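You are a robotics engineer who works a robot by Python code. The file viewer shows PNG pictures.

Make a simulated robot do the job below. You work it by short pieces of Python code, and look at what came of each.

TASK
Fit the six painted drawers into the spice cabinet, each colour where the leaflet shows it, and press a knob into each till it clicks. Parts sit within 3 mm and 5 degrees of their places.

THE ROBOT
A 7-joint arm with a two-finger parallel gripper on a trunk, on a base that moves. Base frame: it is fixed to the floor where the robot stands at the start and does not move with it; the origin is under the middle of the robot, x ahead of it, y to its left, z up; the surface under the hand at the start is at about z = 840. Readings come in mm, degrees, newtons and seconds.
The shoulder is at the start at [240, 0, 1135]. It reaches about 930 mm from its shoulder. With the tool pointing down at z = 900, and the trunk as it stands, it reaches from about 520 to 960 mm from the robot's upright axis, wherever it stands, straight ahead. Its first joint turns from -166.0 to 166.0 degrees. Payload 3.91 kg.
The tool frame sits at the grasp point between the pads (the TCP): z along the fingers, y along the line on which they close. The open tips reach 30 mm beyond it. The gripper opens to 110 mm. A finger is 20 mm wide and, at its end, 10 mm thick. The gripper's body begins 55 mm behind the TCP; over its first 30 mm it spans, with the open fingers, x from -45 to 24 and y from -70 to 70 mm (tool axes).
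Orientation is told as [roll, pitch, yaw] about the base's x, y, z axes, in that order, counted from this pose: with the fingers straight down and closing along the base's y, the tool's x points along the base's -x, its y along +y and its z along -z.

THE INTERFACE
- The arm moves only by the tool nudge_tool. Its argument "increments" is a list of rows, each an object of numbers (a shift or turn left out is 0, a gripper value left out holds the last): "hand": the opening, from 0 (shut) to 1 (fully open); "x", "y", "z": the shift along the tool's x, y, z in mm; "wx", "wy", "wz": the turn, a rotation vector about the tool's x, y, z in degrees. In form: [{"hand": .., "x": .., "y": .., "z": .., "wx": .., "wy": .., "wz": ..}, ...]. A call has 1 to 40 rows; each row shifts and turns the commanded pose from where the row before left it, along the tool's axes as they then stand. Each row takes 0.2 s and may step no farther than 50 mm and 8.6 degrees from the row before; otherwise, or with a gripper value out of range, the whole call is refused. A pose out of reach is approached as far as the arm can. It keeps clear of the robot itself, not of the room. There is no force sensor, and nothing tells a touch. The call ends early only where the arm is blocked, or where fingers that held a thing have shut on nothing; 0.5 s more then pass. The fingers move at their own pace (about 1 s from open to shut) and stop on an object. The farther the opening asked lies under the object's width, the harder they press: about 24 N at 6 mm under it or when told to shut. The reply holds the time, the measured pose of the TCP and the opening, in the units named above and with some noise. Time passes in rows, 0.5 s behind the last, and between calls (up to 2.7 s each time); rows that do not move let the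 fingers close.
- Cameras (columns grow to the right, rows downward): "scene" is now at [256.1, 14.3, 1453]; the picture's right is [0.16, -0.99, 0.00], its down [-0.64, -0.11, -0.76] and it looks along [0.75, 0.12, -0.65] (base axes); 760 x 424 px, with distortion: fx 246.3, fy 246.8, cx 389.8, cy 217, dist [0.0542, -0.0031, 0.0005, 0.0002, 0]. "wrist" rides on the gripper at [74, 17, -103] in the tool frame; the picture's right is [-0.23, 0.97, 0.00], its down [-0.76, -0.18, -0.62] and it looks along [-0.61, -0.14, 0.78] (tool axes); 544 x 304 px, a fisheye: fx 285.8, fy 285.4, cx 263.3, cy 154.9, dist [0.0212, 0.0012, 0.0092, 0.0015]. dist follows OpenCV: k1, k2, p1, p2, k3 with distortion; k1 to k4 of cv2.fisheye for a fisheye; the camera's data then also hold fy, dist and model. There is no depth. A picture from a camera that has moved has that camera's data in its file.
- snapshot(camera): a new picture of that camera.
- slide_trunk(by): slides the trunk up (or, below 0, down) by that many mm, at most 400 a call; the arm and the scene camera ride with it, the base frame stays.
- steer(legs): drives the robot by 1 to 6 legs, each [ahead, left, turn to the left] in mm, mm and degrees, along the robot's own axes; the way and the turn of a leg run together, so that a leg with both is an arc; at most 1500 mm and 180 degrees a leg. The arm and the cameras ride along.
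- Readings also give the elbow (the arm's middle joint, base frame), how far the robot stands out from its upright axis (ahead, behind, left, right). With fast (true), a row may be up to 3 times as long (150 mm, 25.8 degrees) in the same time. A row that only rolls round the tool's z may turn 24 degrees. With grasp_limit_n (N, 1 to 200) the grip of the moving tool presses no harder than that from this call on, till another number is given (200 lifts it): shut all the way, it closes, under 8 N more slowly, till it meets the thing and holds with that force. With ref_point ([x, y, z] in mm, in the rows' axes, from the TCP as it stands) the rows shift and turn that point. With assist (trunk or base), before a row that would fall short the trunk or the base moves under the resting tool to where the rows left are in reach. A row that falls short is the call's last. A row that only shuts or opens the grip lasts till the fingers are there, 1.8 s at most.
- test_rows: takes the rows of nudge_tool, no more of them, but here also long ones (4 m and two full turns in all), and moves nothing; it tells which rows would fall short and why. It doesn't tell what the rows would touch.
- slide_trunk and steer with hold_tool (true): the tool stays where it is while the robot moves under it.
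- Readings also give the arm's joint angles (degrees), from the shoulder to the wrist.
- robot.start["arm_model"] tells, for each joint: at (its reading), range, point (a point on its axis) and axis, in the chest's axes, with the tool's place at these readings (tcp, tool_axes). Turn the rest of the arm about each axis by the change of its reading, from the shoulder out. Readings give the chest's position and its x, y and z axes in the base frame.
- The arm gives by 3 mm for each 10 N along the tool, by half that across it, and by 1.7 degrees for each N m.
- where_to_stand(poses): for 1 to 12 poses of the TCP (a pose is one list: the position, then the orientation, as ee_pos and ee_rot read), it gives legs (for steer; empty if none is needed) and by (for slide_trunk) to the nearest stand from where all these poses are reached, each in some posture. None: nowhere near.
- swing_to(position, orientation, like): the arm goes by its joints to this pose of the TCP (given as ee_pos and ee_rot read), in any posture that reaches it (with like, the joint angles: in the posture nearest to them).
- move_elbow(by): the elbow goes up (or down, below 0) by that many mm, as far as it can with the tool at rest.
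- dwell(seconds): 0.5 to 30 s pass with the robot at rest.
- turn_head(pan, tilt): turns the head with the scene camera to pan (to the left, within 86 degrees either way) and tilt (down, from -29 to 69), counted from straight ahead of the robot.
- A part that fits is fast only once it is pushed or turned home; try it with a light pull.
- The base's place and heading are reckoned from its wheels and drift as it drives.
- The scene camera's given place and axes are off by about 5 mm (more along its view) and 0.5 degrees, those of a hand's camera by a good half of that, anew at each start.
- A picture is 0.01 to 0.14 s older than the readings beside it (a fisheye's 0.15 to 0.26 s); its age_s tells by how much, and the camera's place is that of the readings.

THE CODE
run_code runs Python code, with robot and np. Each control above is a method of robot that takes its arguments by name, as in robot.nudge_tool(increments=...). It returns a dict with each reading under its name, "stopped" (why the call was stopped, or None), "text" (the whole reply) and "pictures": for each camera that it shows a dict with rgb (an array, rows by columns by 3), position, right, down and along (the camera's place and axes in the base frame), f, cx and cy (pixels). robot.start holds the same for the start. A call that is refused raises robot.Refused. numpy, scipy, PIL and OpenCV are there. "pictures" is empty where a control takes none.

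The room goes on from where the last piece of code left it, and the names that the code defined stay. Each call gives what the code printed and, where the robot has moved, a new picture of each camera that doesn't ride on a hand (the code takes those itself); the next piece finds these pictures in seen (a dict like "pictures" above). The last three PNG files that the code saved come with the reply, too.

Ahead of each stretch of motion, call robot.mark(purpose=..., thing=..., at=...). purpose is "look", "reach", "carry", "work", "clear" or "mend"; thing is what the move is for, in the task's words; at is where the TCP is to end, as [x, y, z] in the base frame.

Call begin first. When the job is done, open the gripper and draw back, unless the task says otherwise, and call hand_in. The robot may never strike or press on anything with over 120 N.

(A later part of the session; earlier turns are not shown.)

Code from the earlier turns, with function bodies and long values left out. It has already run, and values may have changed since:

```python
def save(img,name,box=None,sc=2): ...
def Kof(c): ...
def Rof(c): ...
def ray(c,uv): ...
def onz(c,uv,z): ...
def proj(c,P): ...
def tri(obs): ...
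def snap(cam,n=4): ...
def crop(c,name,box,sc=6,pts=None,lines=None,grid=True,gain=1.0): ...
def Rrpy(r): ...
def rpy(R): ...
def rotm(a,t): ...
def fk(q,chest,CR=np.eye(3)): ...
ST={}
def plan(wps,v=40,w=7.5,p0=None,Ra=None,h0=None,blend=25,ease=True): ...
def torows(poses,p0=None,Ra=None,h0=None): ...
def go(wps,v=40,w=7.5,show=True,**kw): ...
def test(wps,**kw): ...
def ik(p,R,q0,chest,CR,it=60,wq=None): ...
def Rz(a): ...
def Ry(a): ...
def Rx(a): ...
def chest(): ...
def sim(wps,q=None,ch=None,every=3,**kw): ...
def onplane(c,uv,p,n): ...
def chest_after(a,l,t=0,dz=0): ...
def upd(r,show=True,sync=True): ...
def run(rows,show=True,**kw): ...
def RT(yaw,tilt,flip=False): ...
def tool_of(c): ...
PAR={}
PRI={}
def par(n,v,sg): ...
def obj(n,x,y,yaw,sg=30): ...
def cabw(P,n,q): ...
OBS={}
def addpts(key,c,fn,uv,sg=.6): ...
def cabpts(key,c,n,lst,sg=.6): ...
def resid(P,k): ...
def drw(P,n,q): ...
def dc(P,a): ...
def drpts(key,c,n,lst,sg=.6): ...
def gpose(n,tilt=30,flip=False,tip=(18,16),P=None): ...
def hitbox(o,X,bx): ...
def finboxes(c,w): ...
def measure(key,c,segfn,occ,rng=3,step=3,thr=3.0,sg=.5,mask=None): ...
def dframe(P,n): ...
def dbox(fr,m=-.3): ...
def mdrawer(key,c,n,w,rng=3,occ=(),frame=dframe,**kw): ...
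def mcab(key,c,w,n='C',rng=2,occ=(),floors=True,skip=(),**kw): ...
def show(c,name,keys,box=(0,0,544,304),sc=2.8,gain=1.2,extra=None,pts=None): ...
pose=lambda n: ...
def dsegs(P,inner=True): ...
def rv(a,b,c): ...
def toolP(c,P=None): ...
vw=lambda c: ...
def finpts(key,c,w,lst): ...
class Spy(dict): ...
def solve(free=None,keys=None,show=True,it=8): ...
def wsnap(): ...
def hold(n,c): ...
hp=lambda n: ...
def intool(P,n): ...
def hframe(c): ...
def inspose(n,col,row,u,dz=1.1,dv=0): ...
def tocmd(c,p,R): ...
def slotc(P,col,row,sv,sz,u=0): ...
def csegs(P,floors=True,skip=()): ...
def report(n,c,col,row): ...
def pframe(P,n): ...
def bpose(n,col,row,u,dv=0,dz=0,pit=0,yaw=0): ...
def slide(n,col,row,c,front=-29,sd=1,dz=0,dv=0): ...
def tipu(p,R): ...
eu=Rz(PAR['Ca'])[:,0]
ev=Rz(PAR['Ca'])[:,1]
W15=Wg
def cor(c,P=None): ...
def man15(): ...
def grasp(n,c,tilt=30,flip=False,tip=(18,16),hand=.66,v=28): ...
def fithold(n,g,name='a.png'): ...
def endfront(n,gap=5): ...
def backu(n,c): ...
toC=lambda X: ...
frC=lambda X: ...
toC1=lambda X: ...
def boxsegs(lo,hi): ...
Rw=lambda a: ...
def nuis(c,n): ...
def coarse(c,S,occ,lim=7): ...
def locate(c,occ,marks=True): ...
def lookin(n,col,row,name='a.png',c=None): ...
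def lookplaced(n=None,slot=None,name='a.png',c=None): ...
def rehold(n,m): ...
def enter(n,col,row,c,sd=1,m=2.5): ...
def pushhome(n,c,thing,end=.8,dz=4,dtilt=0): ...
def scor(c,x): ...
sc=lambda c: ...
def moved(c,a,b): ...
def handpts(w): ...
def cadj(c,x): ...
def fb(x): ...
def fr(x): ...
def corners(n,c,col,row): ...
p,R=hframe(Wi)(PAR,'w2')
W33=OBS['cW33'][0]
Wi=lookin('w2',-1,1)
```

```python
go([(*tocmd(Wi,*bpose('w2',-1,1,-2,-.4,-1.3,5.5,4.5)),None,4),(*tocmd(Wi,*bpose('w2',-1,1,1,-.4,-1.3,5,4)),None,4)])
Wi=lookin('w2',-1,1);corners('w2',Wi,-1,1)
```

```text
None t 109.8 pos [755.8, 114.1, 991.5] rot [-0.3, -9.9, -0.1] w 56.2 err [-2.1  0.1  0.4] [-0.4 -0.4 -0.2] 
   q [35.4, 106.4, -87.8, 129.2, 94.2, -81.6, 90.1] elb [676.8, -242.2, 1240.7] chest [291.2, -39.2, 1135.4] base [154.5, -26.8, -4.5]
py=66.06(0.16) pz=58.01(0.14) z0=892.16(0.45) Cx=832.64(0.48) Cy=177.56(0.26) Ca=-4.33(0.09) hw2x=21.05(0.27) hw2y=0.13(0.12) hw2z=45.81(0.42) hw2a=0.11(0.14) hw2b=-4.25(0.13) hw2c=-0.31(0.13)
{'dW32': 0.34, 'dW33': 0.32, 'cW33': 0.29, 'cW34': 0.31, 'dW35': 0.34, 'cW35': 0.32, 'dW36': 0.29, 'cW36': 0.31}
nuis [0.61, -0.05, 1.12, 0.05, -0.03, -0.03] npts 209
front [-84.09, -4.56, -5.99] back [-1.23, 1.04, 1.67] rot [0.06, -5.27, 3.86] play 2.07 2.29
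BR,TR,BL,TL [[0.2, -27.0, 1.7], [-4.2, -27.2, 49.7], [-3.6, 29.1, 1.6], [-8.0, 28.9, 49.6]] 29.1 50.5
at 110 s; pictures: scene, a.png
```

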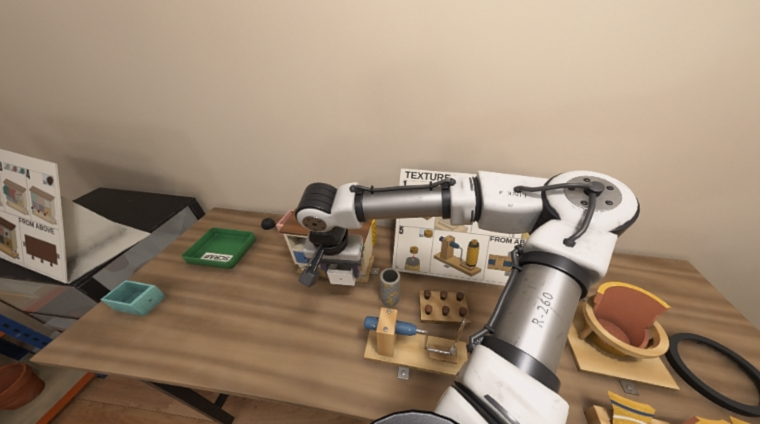

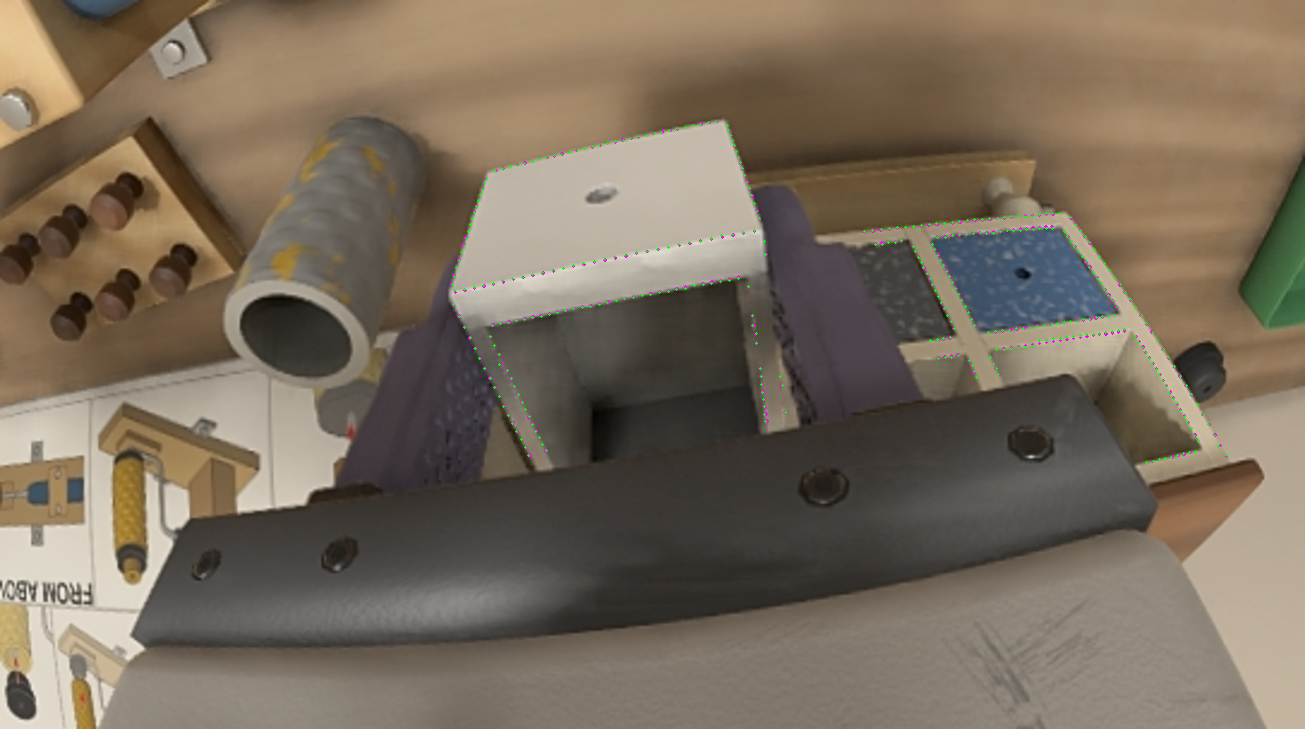

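```python
def bstate(n,c,col,row):
    p,R=hframe(c)(PAR,n);C=Rz(PAR['Ca']);return (p+R@[PAR['Ld'],0,PAR['Hd']/2]-cabw(PAR,'C',[0,col*PAR['py'],row*PAR['pz']+(PAR['pz']-PAR['th'])/2]))@C
go([(*tocmd(Wi,*bpose('w2',-1,1,-1,-.5,-.1,5.2,3.9)),None,4)])
Wi=lookin('w2',-1,1);corners('w2',Wi,-1,1);b=bstate('w2',Wi,-1,1);print(b)
if abs(b[1])<.7 and abs(b[2])<.8:
    go([(*tocmd(Wi,*bpose('w2',-1,1,5,-.3,-.1,4.6,3.5)),None,4)])
    Wi=lookin('w2',-1,1);corners('w2',Wi,-1,1);b=bstate('w2',Wi,-1,1);print(b)
```

```text
None t 110.4 pos [759.3, 111.7, 991.6] rot [-0.1, -9.8, 0.0] w 56.2 err [-1.  -0.6  0.9] [-0.3 -0.4 -0.1] 
   q [35.9, 106.1, -87.7, 129.1, 94.2, -81.4, 89.3] elb [677.3, -244.1, 1236.3] chest [291.2, -39.1, 1135.4] base [154.6, -26.8, -4.5]
py=66.06(0.16) pz=58.00(0.14) z0=892.13(0.44) Cx=832.68(0.47) Cy=177.52(0.26) Ca=-4.33(0.09) hw2x=20.89(0.26) hw2y=0.12(0.11) hw2z=45.88(0.41) hw2a=0.10(0.13) hw2b=-4.50(0.11) hw2c=-0.30(0.12)
{'cW33': 0.29, 'cW34': 0.31, 'dW35': 0.38, 'cW35': 0.31, 'dW36': 0.29, 'cW36': 0.31, 'dW37': 0.43, 'cW37': 0.33}
nuis [-0.5, 0.72, 0.41, -0.01, -0.02, 0.02] npts 213
front [-81.68, -4.93, -7.55] back [1.16, 0.99, 0.33] rot [0.21, -5.42, 4.09] play 2.09 2.3
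BR,TR,BL,TL [[2.8, -27.1, 0.3], [-1.8, -27.4, 48.3], [-1.3, 29.0, 0.3], [-5.8, 28.6, 48.3]] 29.1 50.5
[-1.1  0.8 -0.9]
at 110 s; pictures: scene, a.png
```

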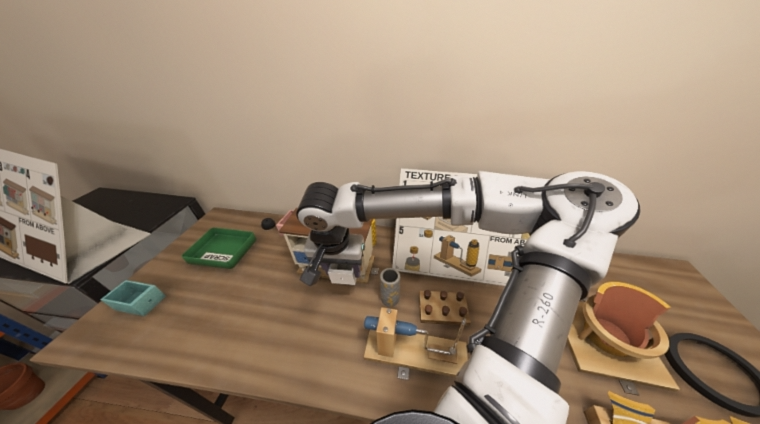

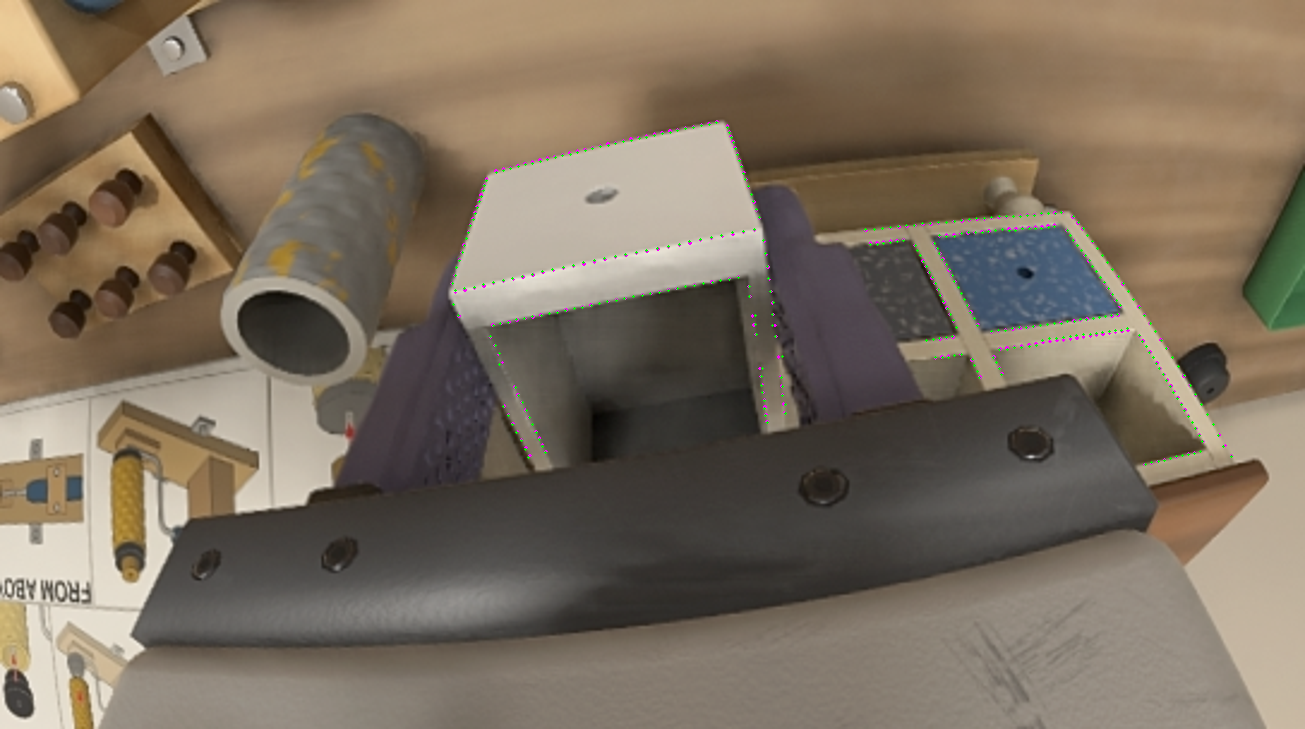

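```python
seq=[(-1.1,-1.2,-.6,5.4,4.1),(-1,-1.9,-.5,5.4,4.1),(0,-1.9,-.5,5.3,4),(2,-1.8,-.4,5,3.8),(4.5,-1.5,-.2,4.5,3.4)]
run(torows([(*tocmd(Wi,*bpose('w2',-1,1,*a)),0.) for a in seq]))
for k in('dW35','dW36'):OBS.pop(k)
Wi=lookin('w2',-1,1);corners('w2',Wi,-1,1);b=bstate('w2',Wi,-1,1);print(b)
```

```text
None t 111.6 pos [762.9, 112.2, 992.1] rot [0.1, -8.5, 0.2] w 56.1 err [-3.1  1.8 -0.4] [-0.1 -0.   0.9] 
   q [36.0, 105.7, -87.5, 127.6, 95.4, -81.7, 87.5] elb [674.6, -245.9, 1231.3] chest [291.6, -38.8, 1135.3] base [154.6, -26.8, -4.5]
py=66.04(0.16) pz=57.99(0.14) z0=892.15(0.44) Cx=832.62(0.46) Cy=177.52(0.25) Ca=-4.38(0.09) hw2x=20.05(0.27) hw2y=0.06(0.12) hw2z=46.14(0.42) hw2a=0.04(0.14) hw2b=-5.70(0.14) hw2c=-0.14(0.13)
{'cW33': 0.29, 'cW34': 0.31, 'cW35': 0.32, 'cW36': 0.31, 'dW37': 0.49, 'cW37': 0.33, 'dW38': 0.39, 'cW38': 0.35}
nuis [-0.1, -0.55, 0.21, -0.11, -0.12, 0.08] npts 216
front [-77.59, -6.36, -6.39] back [5.21, 0.12, 1.48] rot [0.33, -5.4, 4.47] play 2.07 2.28
BR,TR,BL,TL [[6.9, -27.9, 1.4], [2.4, -28.4, 49.4], [2.5, 28.1, 1.5], [-2.0, 27.6, 49.5]] 29.1 50.5
[ 3.  -0.1  0.2]
at 112 s; pictures: scene, a.png
```

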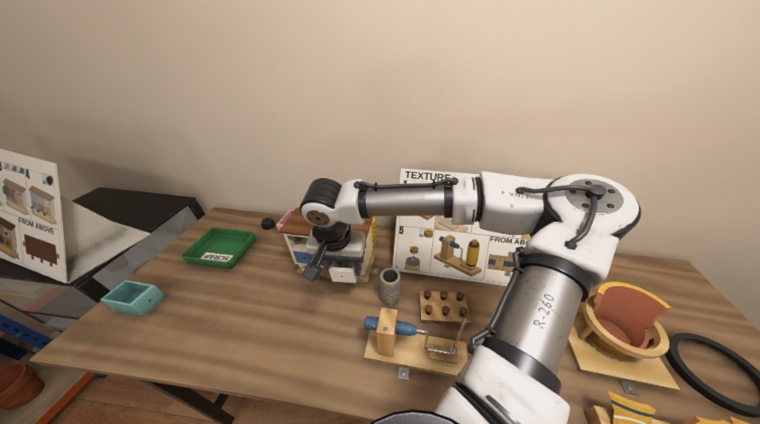

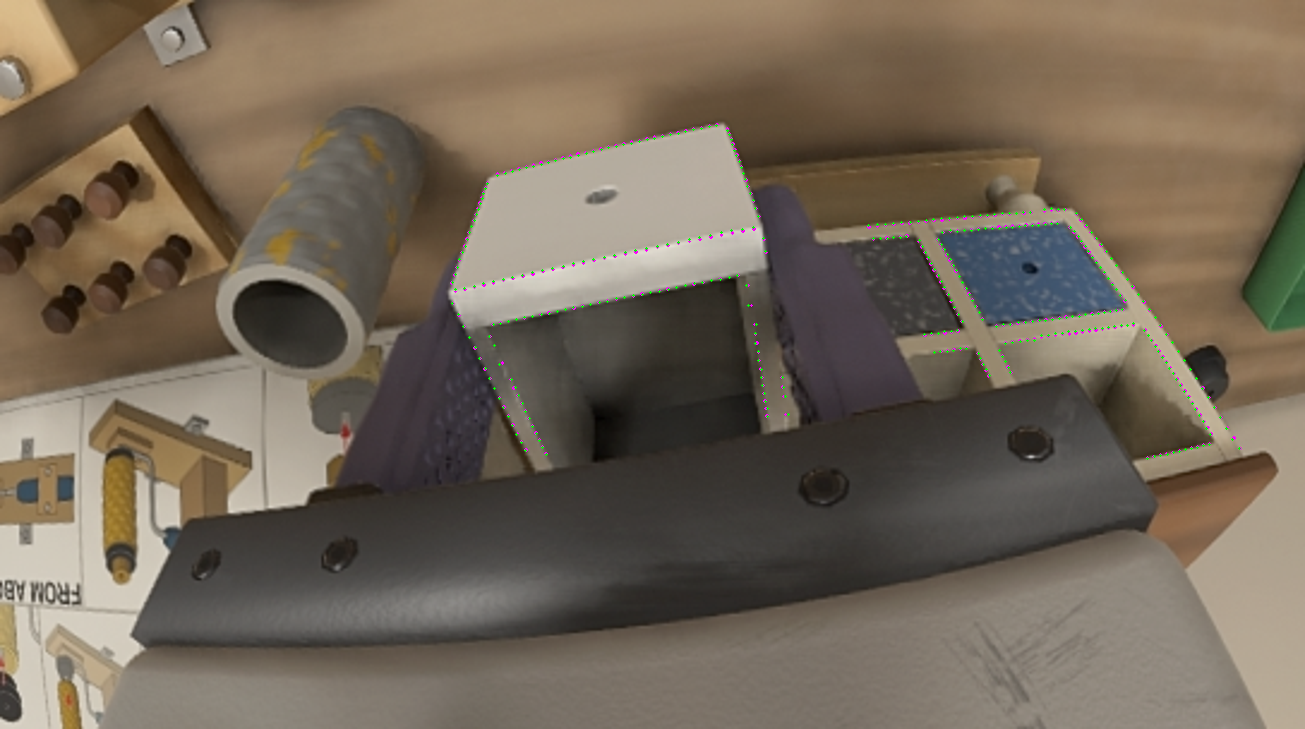

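```python
OBS.pop('dW37');solve(hp('w2'),['dW38'])
W37=OBS['cW37'][0]
robot.mark(purpose='carry',thing='white drawer',at=inspose('w2',-1,1,endfront('w2'))[0].round().tolist())
seq=[(6,-.4,.2,3.6,2.8),(9,0,.3,2.3,1.7),(13,0,.3,1,.7),(18,0,.3,0,0)]
run(torows([(*tocmd(W37,*bpose('w2',-1,1,*a)),0.) for a in seq]))
OBS.pop('dW38');Wi=lookin('w2',-1,1);b=bstate('w2',Wi,-1,1);print(b)
if b[0]>13:
    ue=PAR['Ld']+endfront('w2',7);go([(*tocmd(Wi,*bpose('w2',-1,1,ue,0,0)),None,9)]);Wi=lookin('w2',-1,1)
```

```text
hw2x=19.74(0.14) hw2y=0.04(0.12) hw2z=46.24(0.23) hw2a=0.02(0.16) hw2b=-6.19(0.16) hw2c=-0.07(0.14)
{'dW38': 0.27}
None t 112.9 pos [779.9, 114.7, 998.5] rot [0.2, -2.2, -4.2] w 56.1 err [-1.6 -0.   0.4] [-0.1  0.1  0.2] 
   q [33.9, 105.0, -87.8, 120.3, 101.8, -84.0, 85.9] elb [684.2, -233.8, 1228.4] chest [291.4, -39.0, 1135.5] base [154.6, -26.8, -4.5]
py=66.04(0.16) pz=57.99(0.13) z0=892.18(0.44) Cx=832.59(0.45) Cy=177.51(0.25) Ca=-4.42(0.09) hw2x=19.62(0.28) hw2y=0.00(0.13) hw2z=46.37(0.44) hw2a=0.02(0.16) hw2b=-6.26(0.17) hw2c=-0.07(0.15)
{'cW33': 0.29, 'cW34': 0.3, 'cW35': 0.32, 'cW36': 0.31, 'cW37': 0.34, 'cW38': 0.34, 'dW39': 0.26, 'cW39': 0.33}
nuis [-0.01, 0.07, 0.08, -0.08, -0.13, 0.11] npts 265
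front [-64.71, -0.63, 1.25] back [18.74, -0.32, 0.9] rot [0.1, 0.24, 0.21] play 2.07 2.27
[18.8 -0.4 -0.2]
None t 114.3 pos [810.3, 112.7, 998.9] rot [0.2, -2.3, -4.5] w 56.1 err [-0.2 -0.4  0.9] [0.  0.2 0.1] 
   q [32.8, 104.1, -88.5, 115.1, 101.2, -85.0, 81.9] elb [686.6, -229.6, 1225.5] chest [291.5, -39.0, 1135.4] base [154.6, -26.8, -4.5]
py=66.02(0.15) pz=57.98(0.13) z0=892.17(0.43) Cx=832.55(0.43) Cy=177.52(0.24) Ca=-4.42(0.09) hw2x=19.61(0.27) hw2y=-0.03(0.12) hw2z=46.36(0.42) hw2a=0.00(0.14) hw2b=-6.30(0.13) hw2c=-0.04(0.13)
{'cW35': 0.32, 'cW36': 0.31, 'cW37': 0.34, 'cW38': 0.34, 'dW39': 0.25, 'cW39': 0.33, 'dW40': 0.36, 'cW40': 0.3}
nuis [-0.05, -0.12, 0.56, 0.02, 0.07, -0.02] npts 335
front [-35.06, -0.57, 1.87] back [48.4, -0.65, 1.27] rot [0.12, 0.41, -0.05] play 2.07 2.26
at 114 s; pictures: scene, a.png
```

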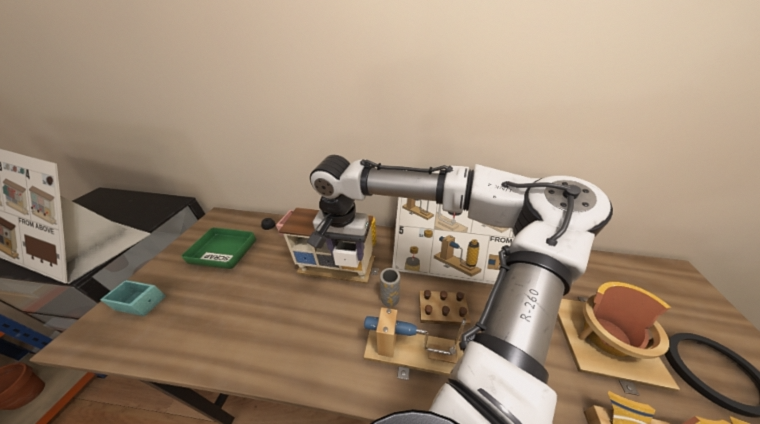

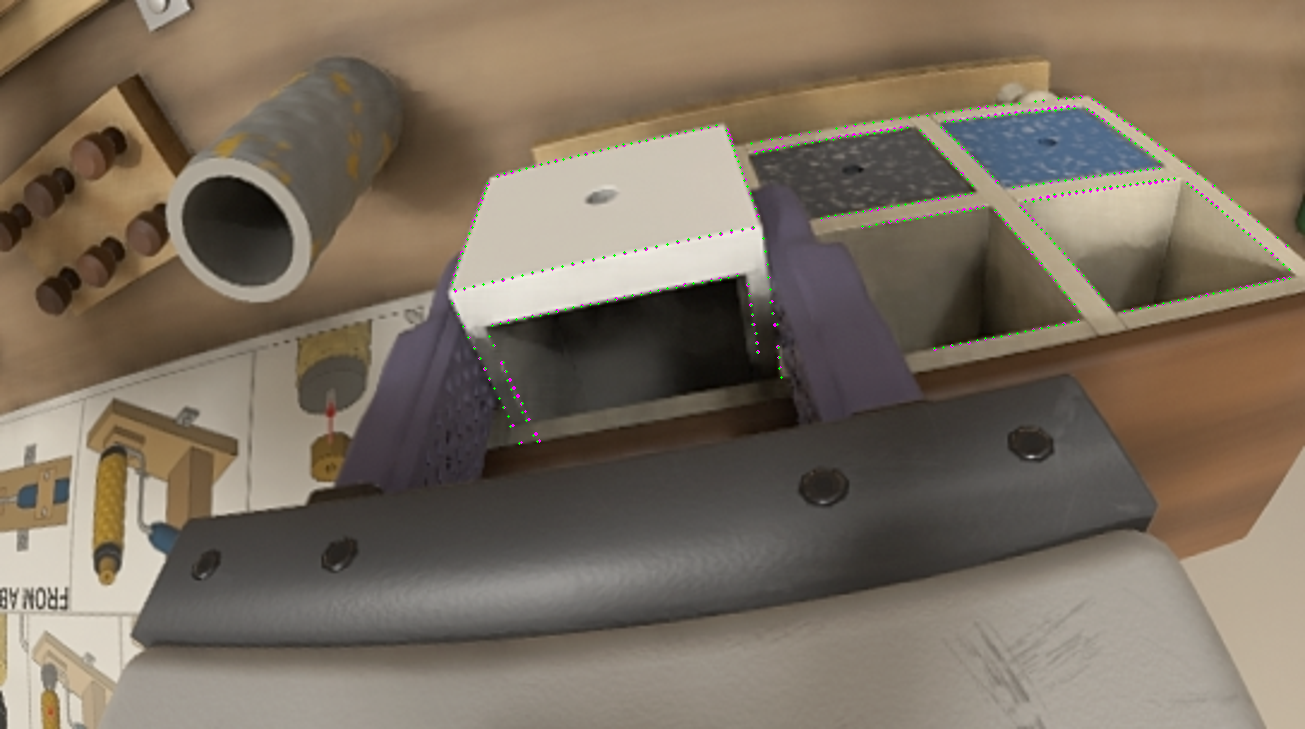

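```python
pushhome('w2',Wi,'white drawer',end=.5,dz=-3,dtilt=17);Wp=lookplaced('wh',(-1,1),'b.png')
fp,fR=dframe(PAR,'pk');print('cap',(tri([(cor(W15),(320,141)),(cor(OBS['cW30'][0]),(463,113))])[0]-fp)@fR)
p,R=gpose('pk',24,False,(18,14))
wp=[(ST['p']-eu*30+[0,0,5],None,None,20),([785,300,1010],RT(-7,22),.64),([850,380,990],R),(p-70*R[:,2],R,None,34)]
sim(wp+[(p,R)],v=44,every=3);print(test(wp+[(p,R)],v=44)['text'])
```

```text
None t 118.2 pos [806.1, 113.6, 994.9] rot [0.3, -19.3, -4.3] w 33.4 err [-3.3  0.4 -0.1] [0.1 0.2 0.3] 
   q [34.5, 106.6, -89.5, 126.3, 84.3, -81.1, 93.6] elb [681.2, -238.0, 1236.2] chest [290.1, -37.7, 1134.3] base [154.5, -26.8, -4.5]
nuis [1.2, -1.35, 0.57, 0.01, -0.01, -0.11] tip u -0.79
cap [35.1 97.1 22.6]
0 [801.6 113.8 996.3] q [ 34.6 105.8 -88.5 127.   83.8 -82.5  94.3] err 0.0 0.0 elbow [ 680.6 -236.8 1233.2] wrist [ 733.1  118.4 1189.5]
3 [ 781.8  192.3 1004.2] q [ 20.6 105.1 -88.3 122.6  83.7 -88.  104. ] err 0.0 0.0 elbow [ 719.1 -161.2 1229.6] wrist [ 710.   198.8 1196.1]
6 [ 797.6  315.  1006.1] q [ -0.5 104.1 -92.1 103.6  81.9 -91.2 107.1] err 0.0 0.0 elbow [ 740.8  -35.  1221. ] wrist [ 720.2  325.2 1195.6]
9 [880.6 379.8 978.1] q [-12.6  99.5 -97.1  78.8  76.9 -87.8  97.2] err 0.0 0.0 elbow [ 737.2   38.6 1190. ] wrist [ 798.5  394.2 1165.3]
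12 [968.2 378.3 933.5] q [-17.1  93.6 -98.8  58.7  73.7 -81.   83.6] err 0.0 0.0 elbow [ 733.4   66.2 1151.4] wrist [ 886.   392.7 1120.8]
14 [992.5 374.3 881.4] q [-19.4  88.4 -99.7  50.6  71.2 -76.2  79.8] err 0.0 0.0 elbow [ 728.7   80.  1118.8] wrist [ 910.3  388.7 1068.7]
15 rows
every row is in reach
at 118 s; pictures: scene, b.png
```

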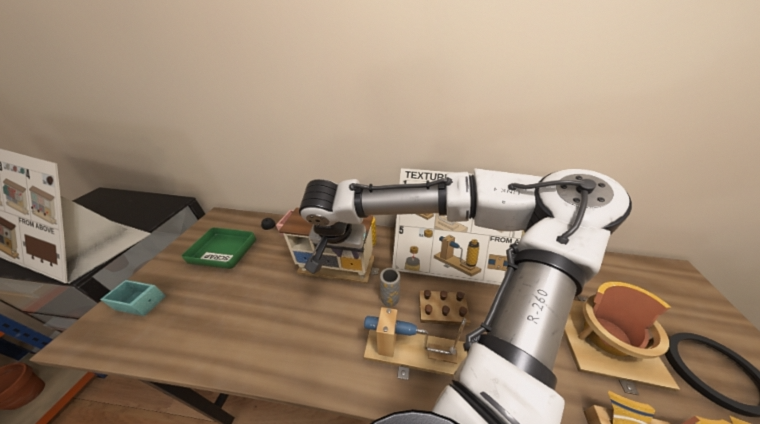

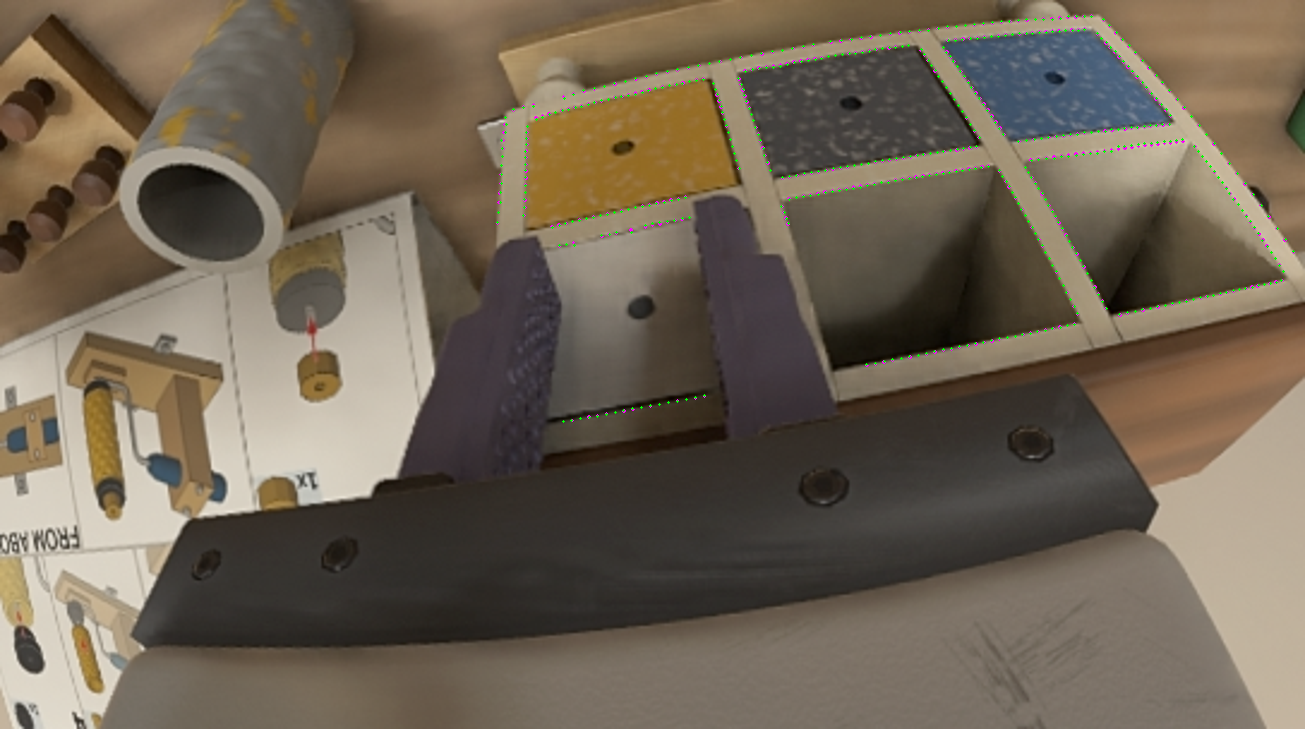

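```python
def boxdist(X,lo,hi): return np.linalg.norm(np.maximum(np.maximum(np.array(lo)-X,X-np.array(hi)),0),axis=1)
def cyl(X,c,r,zt): return np.hypot(np.maximum(np.linalg.norm(X[:,:2]-c,axis=1)-r,0),np.maximum(X[:,2]-zt,0))
OBST=dict(cab=lambda X:boxdist(toC(X),(0,-112,840),(92,112,1017)),sleeve=lambda X:cyl(X,(784,1),21,940),rod=lambda X:cyl(X,(647,-146),6,1018),post=lambda X:boxdist(X,(625,-35,840),(688,48,972)),table=lambda X:X[:,2]-840)
def clear(wps,n=None,extra=None,**kw):
    out={}
    for i,(p,R,h) in enumerate(plan(wps,**dict(dict(v=10,w=3),**kw))):
        Q=np.vstack(list(handpts(56 if n else h*110).values()))
        if n:
            t,M=intool(PAR,n);S=dsegs(PAR);Q=np.r_[Q,np.linspace(S[:,0],S[:,1],8).reshape(-1,3)@M.T+t]
        if extra is not None:Q=np.r_[Q,extra]
        X=Q@R.T+p
        for k,f in OBST.items():
            d=min(f(X).min(),(f(np.array([[0,0,-140.],[0,0,-170],[0,0,-205]])@R.T+p)-[40,48,62]).min());out.setdefault(k,[]).append(d)
    print({k:(int(min(v)),'%d/%d'%(np.argmin(v),len(v))) for k,v in out.items()},'cab',[int(x) for x in out['cab'][::3]])
wp=[(ST['p']-eu*30+[0,0,5],None,None,20),([785,335,1005],RT(-7,22),.64),([845,392,988],R),(p-70*R[:,2],R,None,34)]
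clear(wp)
robot.mark(purpose='reach',thing='pink drawer',at=p.round().tolist())
go(wp,v=44)
Wg=wsnap();k='g'+Wg['_n'];MARKS=[]
def findd(n,c,name='a.png'):
    k='g'+c['_n'];d=coarse(c,drw(PAR,n,dsegs(PAR)),finboxes(c,c['w'])+[dbox(dframe(PAR,n))])
    for x,v in zip(vw(c),-d):PAR[x]=v;PRI[x]=(0,2)
    for rng in(2,1.5):mdrawer(k,c,n,c['w'],rng);solve(vw(c),[k],show=False)
    print('nuis',np.round([PAR[x] for x in vw(c)],2).tolist(),np.sqrt(np.mean(resid(PAR,k)**2))*.5);show(c,name,[k],sc=2.2)
findd('pk',Wg)
```

```text
{'cab': (7, '0/37'), 'sleeve': (64, '0/37'), 'rod': (210, '1/37'), 'post': (85, '2/37'), 'table': (73, '36/37')} cab [7, 29, 31, 32, 33, 34, 38, 39, 36, 23, 37, 34, 30]
None t 121.4 pos [964.0, 379.7, 944.6] rot [-0.4, -23.9, -9.6] w 70.5 err [-0.4  0.5 -0.8] [-0.3  0.2  0.2] 
   q [-17.6, 97.3, -103.4, 59.4, 79.2, -79.4, 84.2] elb [729.9, 67.7, 1173.8] chest [291.6, -39.1, 1134.6] base [154.5, -26.8, -4.5]
nuis [-4.66, 0.06, 0.79, 0.01, 0.15, 0.03] 0.3093513114872128
at 121 s; pictures: scene, a.png
```

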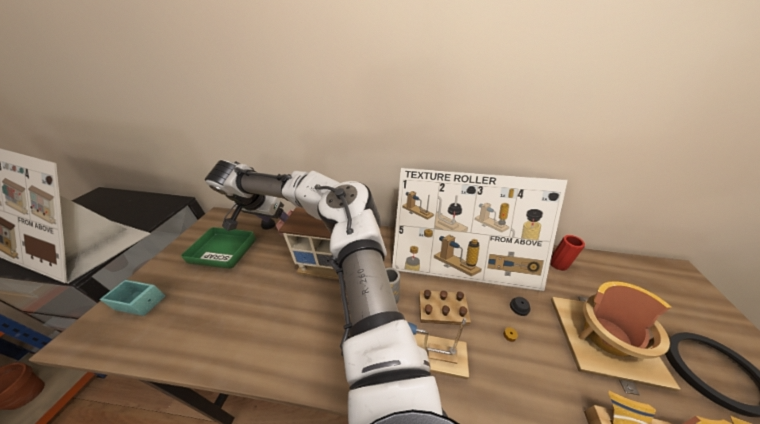

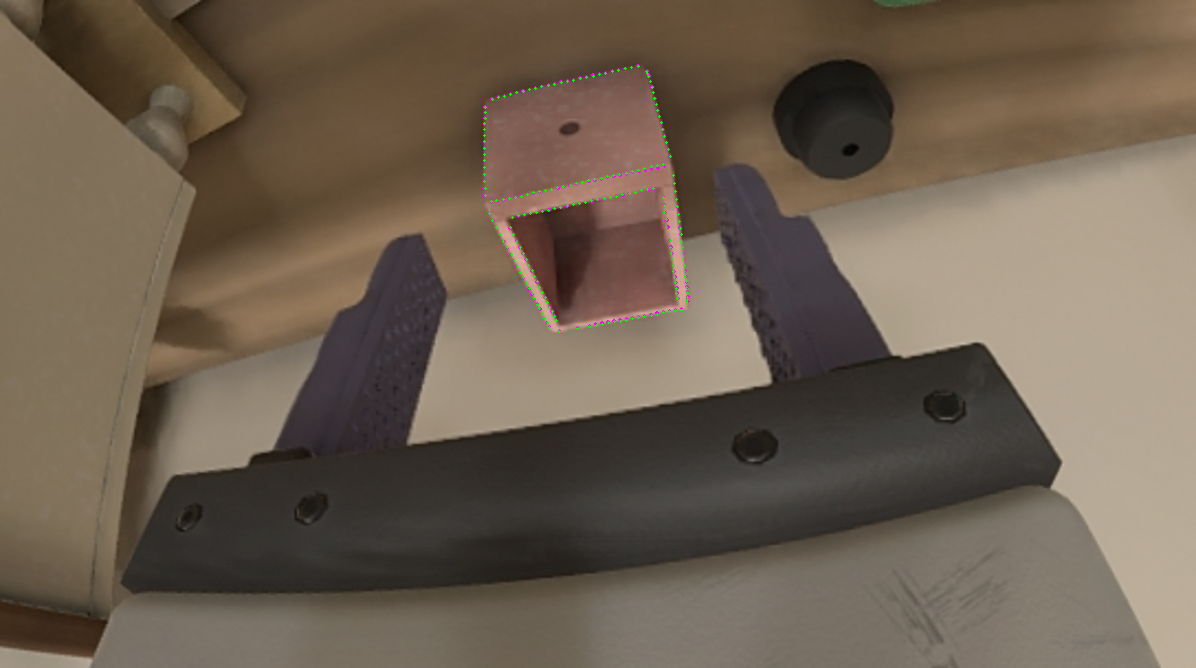

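```python
Wh=grasp('pk',Wg,24,False,(18,13),hand=.64);fithold('pk',Wh,'b.png');print(endfront('pk'))
assert 55<ST['w']<58
for k in [k for k in OBS if k.startswith('pkW') or k.startswith('gW')]:OBS.pop(k)
robot.mark(purpose='carry',thing='pink drawer',at=inspose('pk',0,1,endfront('pk'))[0].round().tolist())
p,R=bpose('pk',0,1,-8.5,2,1.2,5,5);p0=ST['p']
wp=[(p0+[-14,3,30],None,None,22),([860,388,975],RT(-6,26)),([735,365,988],R),(p-eu*30+ev*25,R),(p-eu*22,R,None,25),(p,R,None,12)]
clear(wp,'pk');t=test(wp,v=44)['text'];assert t.startswith('every');go(wp,v=44)
Wi=lookin('pk',0,1);print(bstate('pk',Wi,0,1))
```

```text
None t 123.8 pos [996.9, 372.2, 880.5] rot [0.2, -24.1, -10.2] w 56.5 err [-0.1 -1.5  0.2] [-0.1  0.2  0.1] 
   q [-20.2, 91.0, -105.9, 49.8, 76.8, -73.0, 80.5] elb [727.7, 83.9, 1131.4] chest [291.9, -38.6, 1136.1] base [154.6, -26.8, -4.5]
hpkx=26.71(0.12) hpky=-0.12(0.08) hpkz=31.89(0.17) hpka=-0.07(0.12) hpkb=0.10(0.16) hpkc=0.04(0.13)
{'dW43': 0.21}
bottom z 840.68
-37.29218202304079
{'cab': (4, '48/49'), 'sleeve': (115, '48/49'), 'rod': (253, '46/49'), 'post': (80, '47/49'), 'table': (8, '0/49')} cab [30, 29, 28, 29, 29, 32, 35, 45, 53, 53, 45, 34, 34, 34, 34, 30, 4]
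16 rows
None t 127.3 pos [750.2, 178.6, 987.0] rot [-0.1, -29.0, 0.7] w 56.5 err [-0.7 -0.9  0.8] [-0.2  0.3  0.1] 
   q [22.5, 107.2, -91.5, 134.5, 73.4, -85.8, 109.5] elb [715.6, -171.5, 1239.4] chest [291.1, -39.3, 1133.2] base [154.6, -26.8, -4.5]
py=65.90(0.16) pz=57.97(0.14) z0=892.27(0.47) Cx=832.45(0.47) Cy=177.60(0.24) Ca=-4.38(0.08) hpkx=26.70(0.25) hpky=-0.11(0.10) hpkz=32.03(0.37) hpka=-0.11(0.10) hpkb=0.13(0.14) hpkc=0.05(0.12)
{'dW39': 0.25, 'cW39': 0.34, 'dW40': 0.36, 'cW40': 0.3, 'cW41': 0.27, 'dW43': 0.21, 'dW44': 0.25, 'cW44': 0.29}
nuis [-3.4, 0.8, -0.88, 0.06, 0.1, -0.02] npts 125
front [-92.87, -6.46, -5.08] back [-11.19, 0.75, 1.55] rot [0.1, -4.62, 5.04] play 1.85 2.06
[-13.1   0.6   0.4]
at 127 s; pictures: scene, b.png, a.png
```

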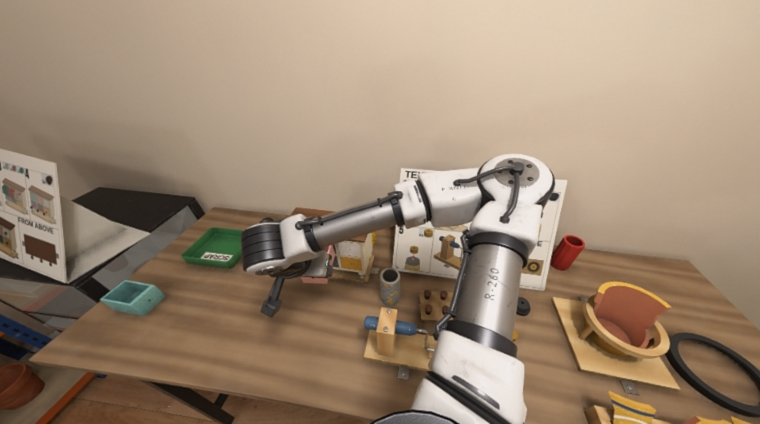

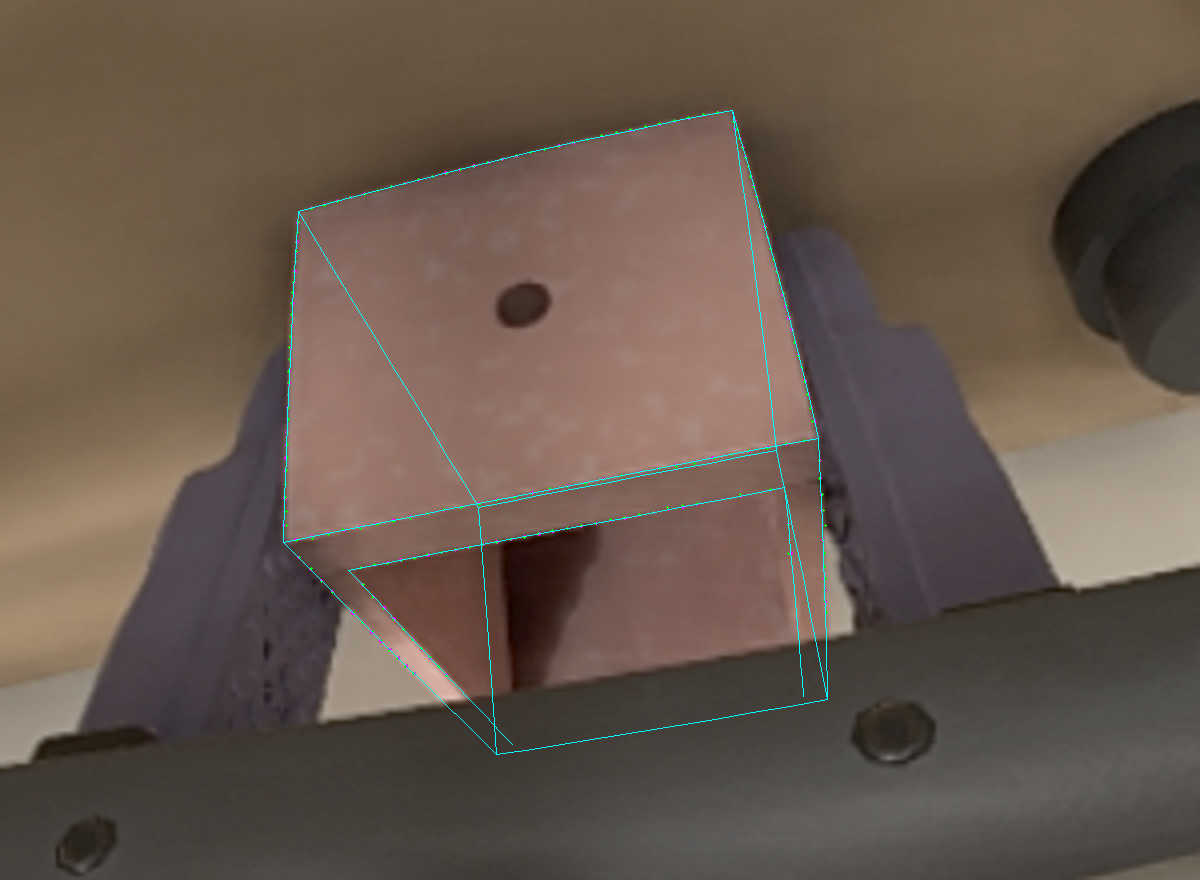

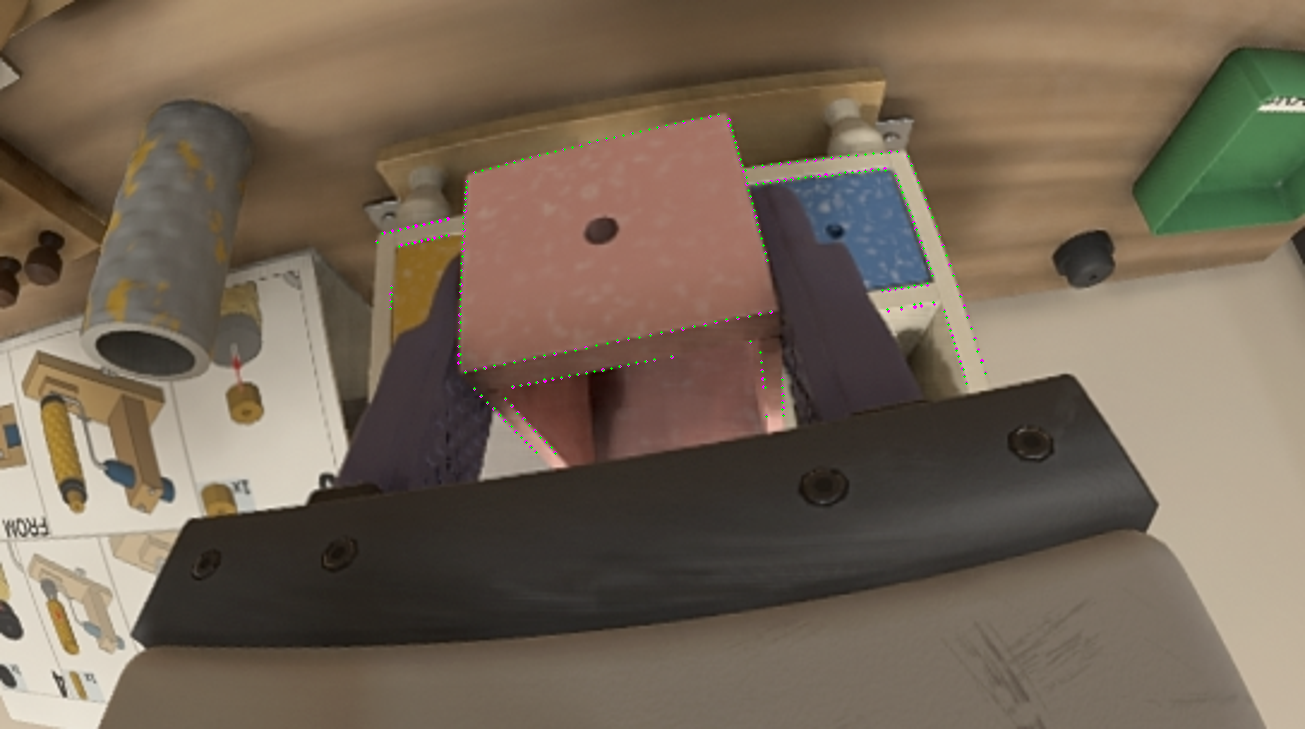

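```python
def stage1(n,col,row,c):
    go([(*tocmd(c,*bpose(n,col,row,-3,.4,.4,5,5)),None,6)]);c=lookin(n,col,row);corners(n,c,col,row);print(bstate(n,c,col,row));return c
def stage2(n,col,row,c,dv=-1.7,dz=-.7):
    b=bstate(n,c,col,row);u=min(max(b[0],-2.6),-1.5)
    seq=[(u,(b[1]+dv)/2,(b[2]+dz)/2,5,5),(u+.4,dv,dz,5,5),(u+1.5,dv,dz,5,5),(2,dv+.2,dz+.2,4.6,4.5),(5,dv+.7,dz+.4,3.8,3.5)]
    run(torows([(*tocmd(c,*bpose(n,col,row,*a)),0.) for a in seq]))
    for k in [k for k in OBS if k.startswith('dW') and int(k[2:])>=FIRST[n]]:OBS.pop(k)
    for k,sg in zip('xzb',(2,2,3)):PRI['h'+n+k]=(PAR['h'+n+k],sg)
    c2=lookin(n,col,row);corners(n,c2,col,row);print(bstate(n,c2,col,row));return c2
FIRST=dict(pk=43)
Wi=stage1('pk',0,1,Wi)
```

```text
None t 128.4 pos [759.8, 177.5, 985.7] rot [0.0, -29.6, 0.6] w 56.5 err [-1.1 -1.   0. ] [-0.2  0.1  0.1] 
   q [22.7, 107.6, -92.5, 133.4, 72.5, -84.6, 108.7] elb [707.7, -174.7, 1240.1] chest [290.1, -39.5, 1135.6] base [154.6, -26.8, -4.5]
py=65.95(0.16) pz=57.97(0.14) z0=892.28(0.47) Cx=832.45(0.47) Cy=177.60(0.24) Ca=-4.38(0.08) hpkx=26.73(0.25) hpky=-0.10(0.09) hpkz=32.00(0.37) hpka=-0.12(0.10) hpkb=0.12(0.12) hpkc=0.08(0.11)
{'dW40': 0.36, 'cW40': 0.3, 'cW41': 0.26, 'dW43': 0.22, 'dW44': 0.24, 'cW44': 0.29, 'dW45': 0.31, 'cW45': 0.28}
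nuis [0.82, -0.68, -0.48, 0.03, 0.02, -0.03] npts 167
front [-78.57, -6.46, -5.77] back [2.99, 0.73, 1.76] rot [0.17, -5.25, 5.03] play 1.89 2.06
BR,TR,BL,TL [[4.8, -27.3, 1.8], [0.3, -27.6, 50.0], [-0.2, 28.8, 1.7], [-4.6, 28.5, 49.9]] 29.1 50.4
[0.8 0.6 0.6]
at 128 s; pictures: scene, a.png
```

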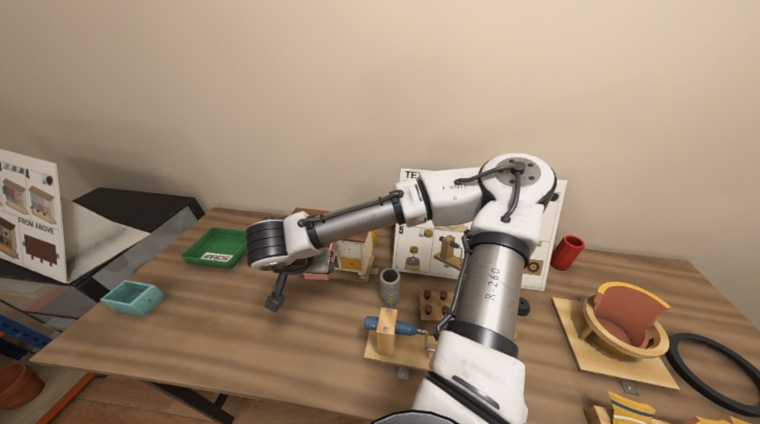

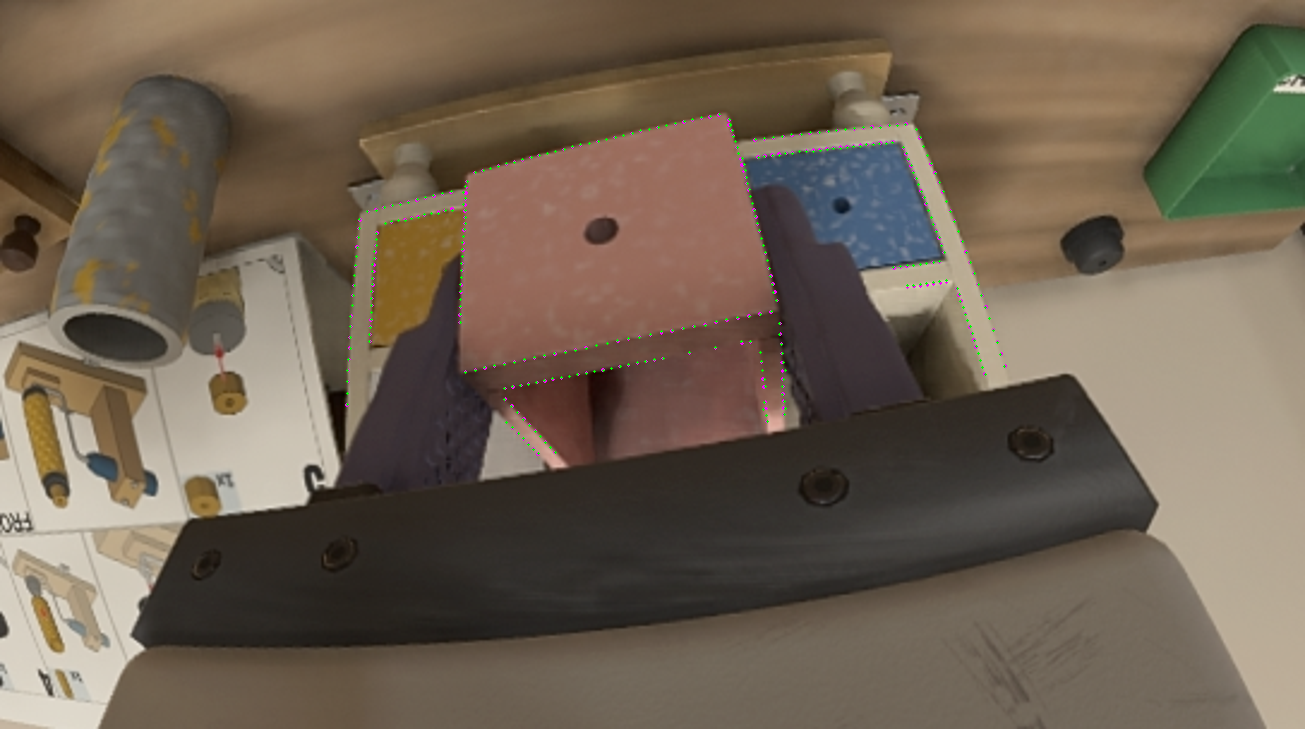

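```python
Wold=Wi;Wi=lookin('pk',0,1);corners('pk',Wi,0,1);print(bstate('pk',Wi,0,1),Wi['age_s'],Wold['age_s'],tool_of(Wi)[0],tool_of(Wold)[0])
```

```text
py=65.99(0.15) pz=57.96(0.13) z0=892.29(0.47) Cx=832.44(0.47) Cy=177.61(0.23) Ca=-4.38(0.08) hpkx=26.74(0.25) hpky=-0.10(0.09) hpkz=31.99(0.37) hpka=-0.11(0.09) hpkb=0.11(0.11) hpkc=0.10(0.11)
{'cW41': 0.26, 'dW43': 0.23, 'dW44': 0.24, 'cW44': 0.28, 'dW45': 0.3, 'cW45': 0.27, 'dW46': 0.3, 'cW46': 0.27}
nuis [0.73, -0.65, -0.41, 0.03, 0.02, -0.03] npts 167
front [-78.68, -6.45, -5.7] back [2.88, 0.78, 1.84] rot [0.17, -5.26, 5.06] play 1.92 2.06
BR,TR,BL,TL [[4.7, -27.2, 1.9], [0.2, -27.6, 50.1], [-0.3, 28.9, 1.8], [-4.7, 28.5, 50.0]] 29.1 50.4
[0.7 0.6 0.7] 0.249 0.249 [760.7 178.4 986.3] [760.7 178.4 986.3]
at 128 s; pictures: a.png
```

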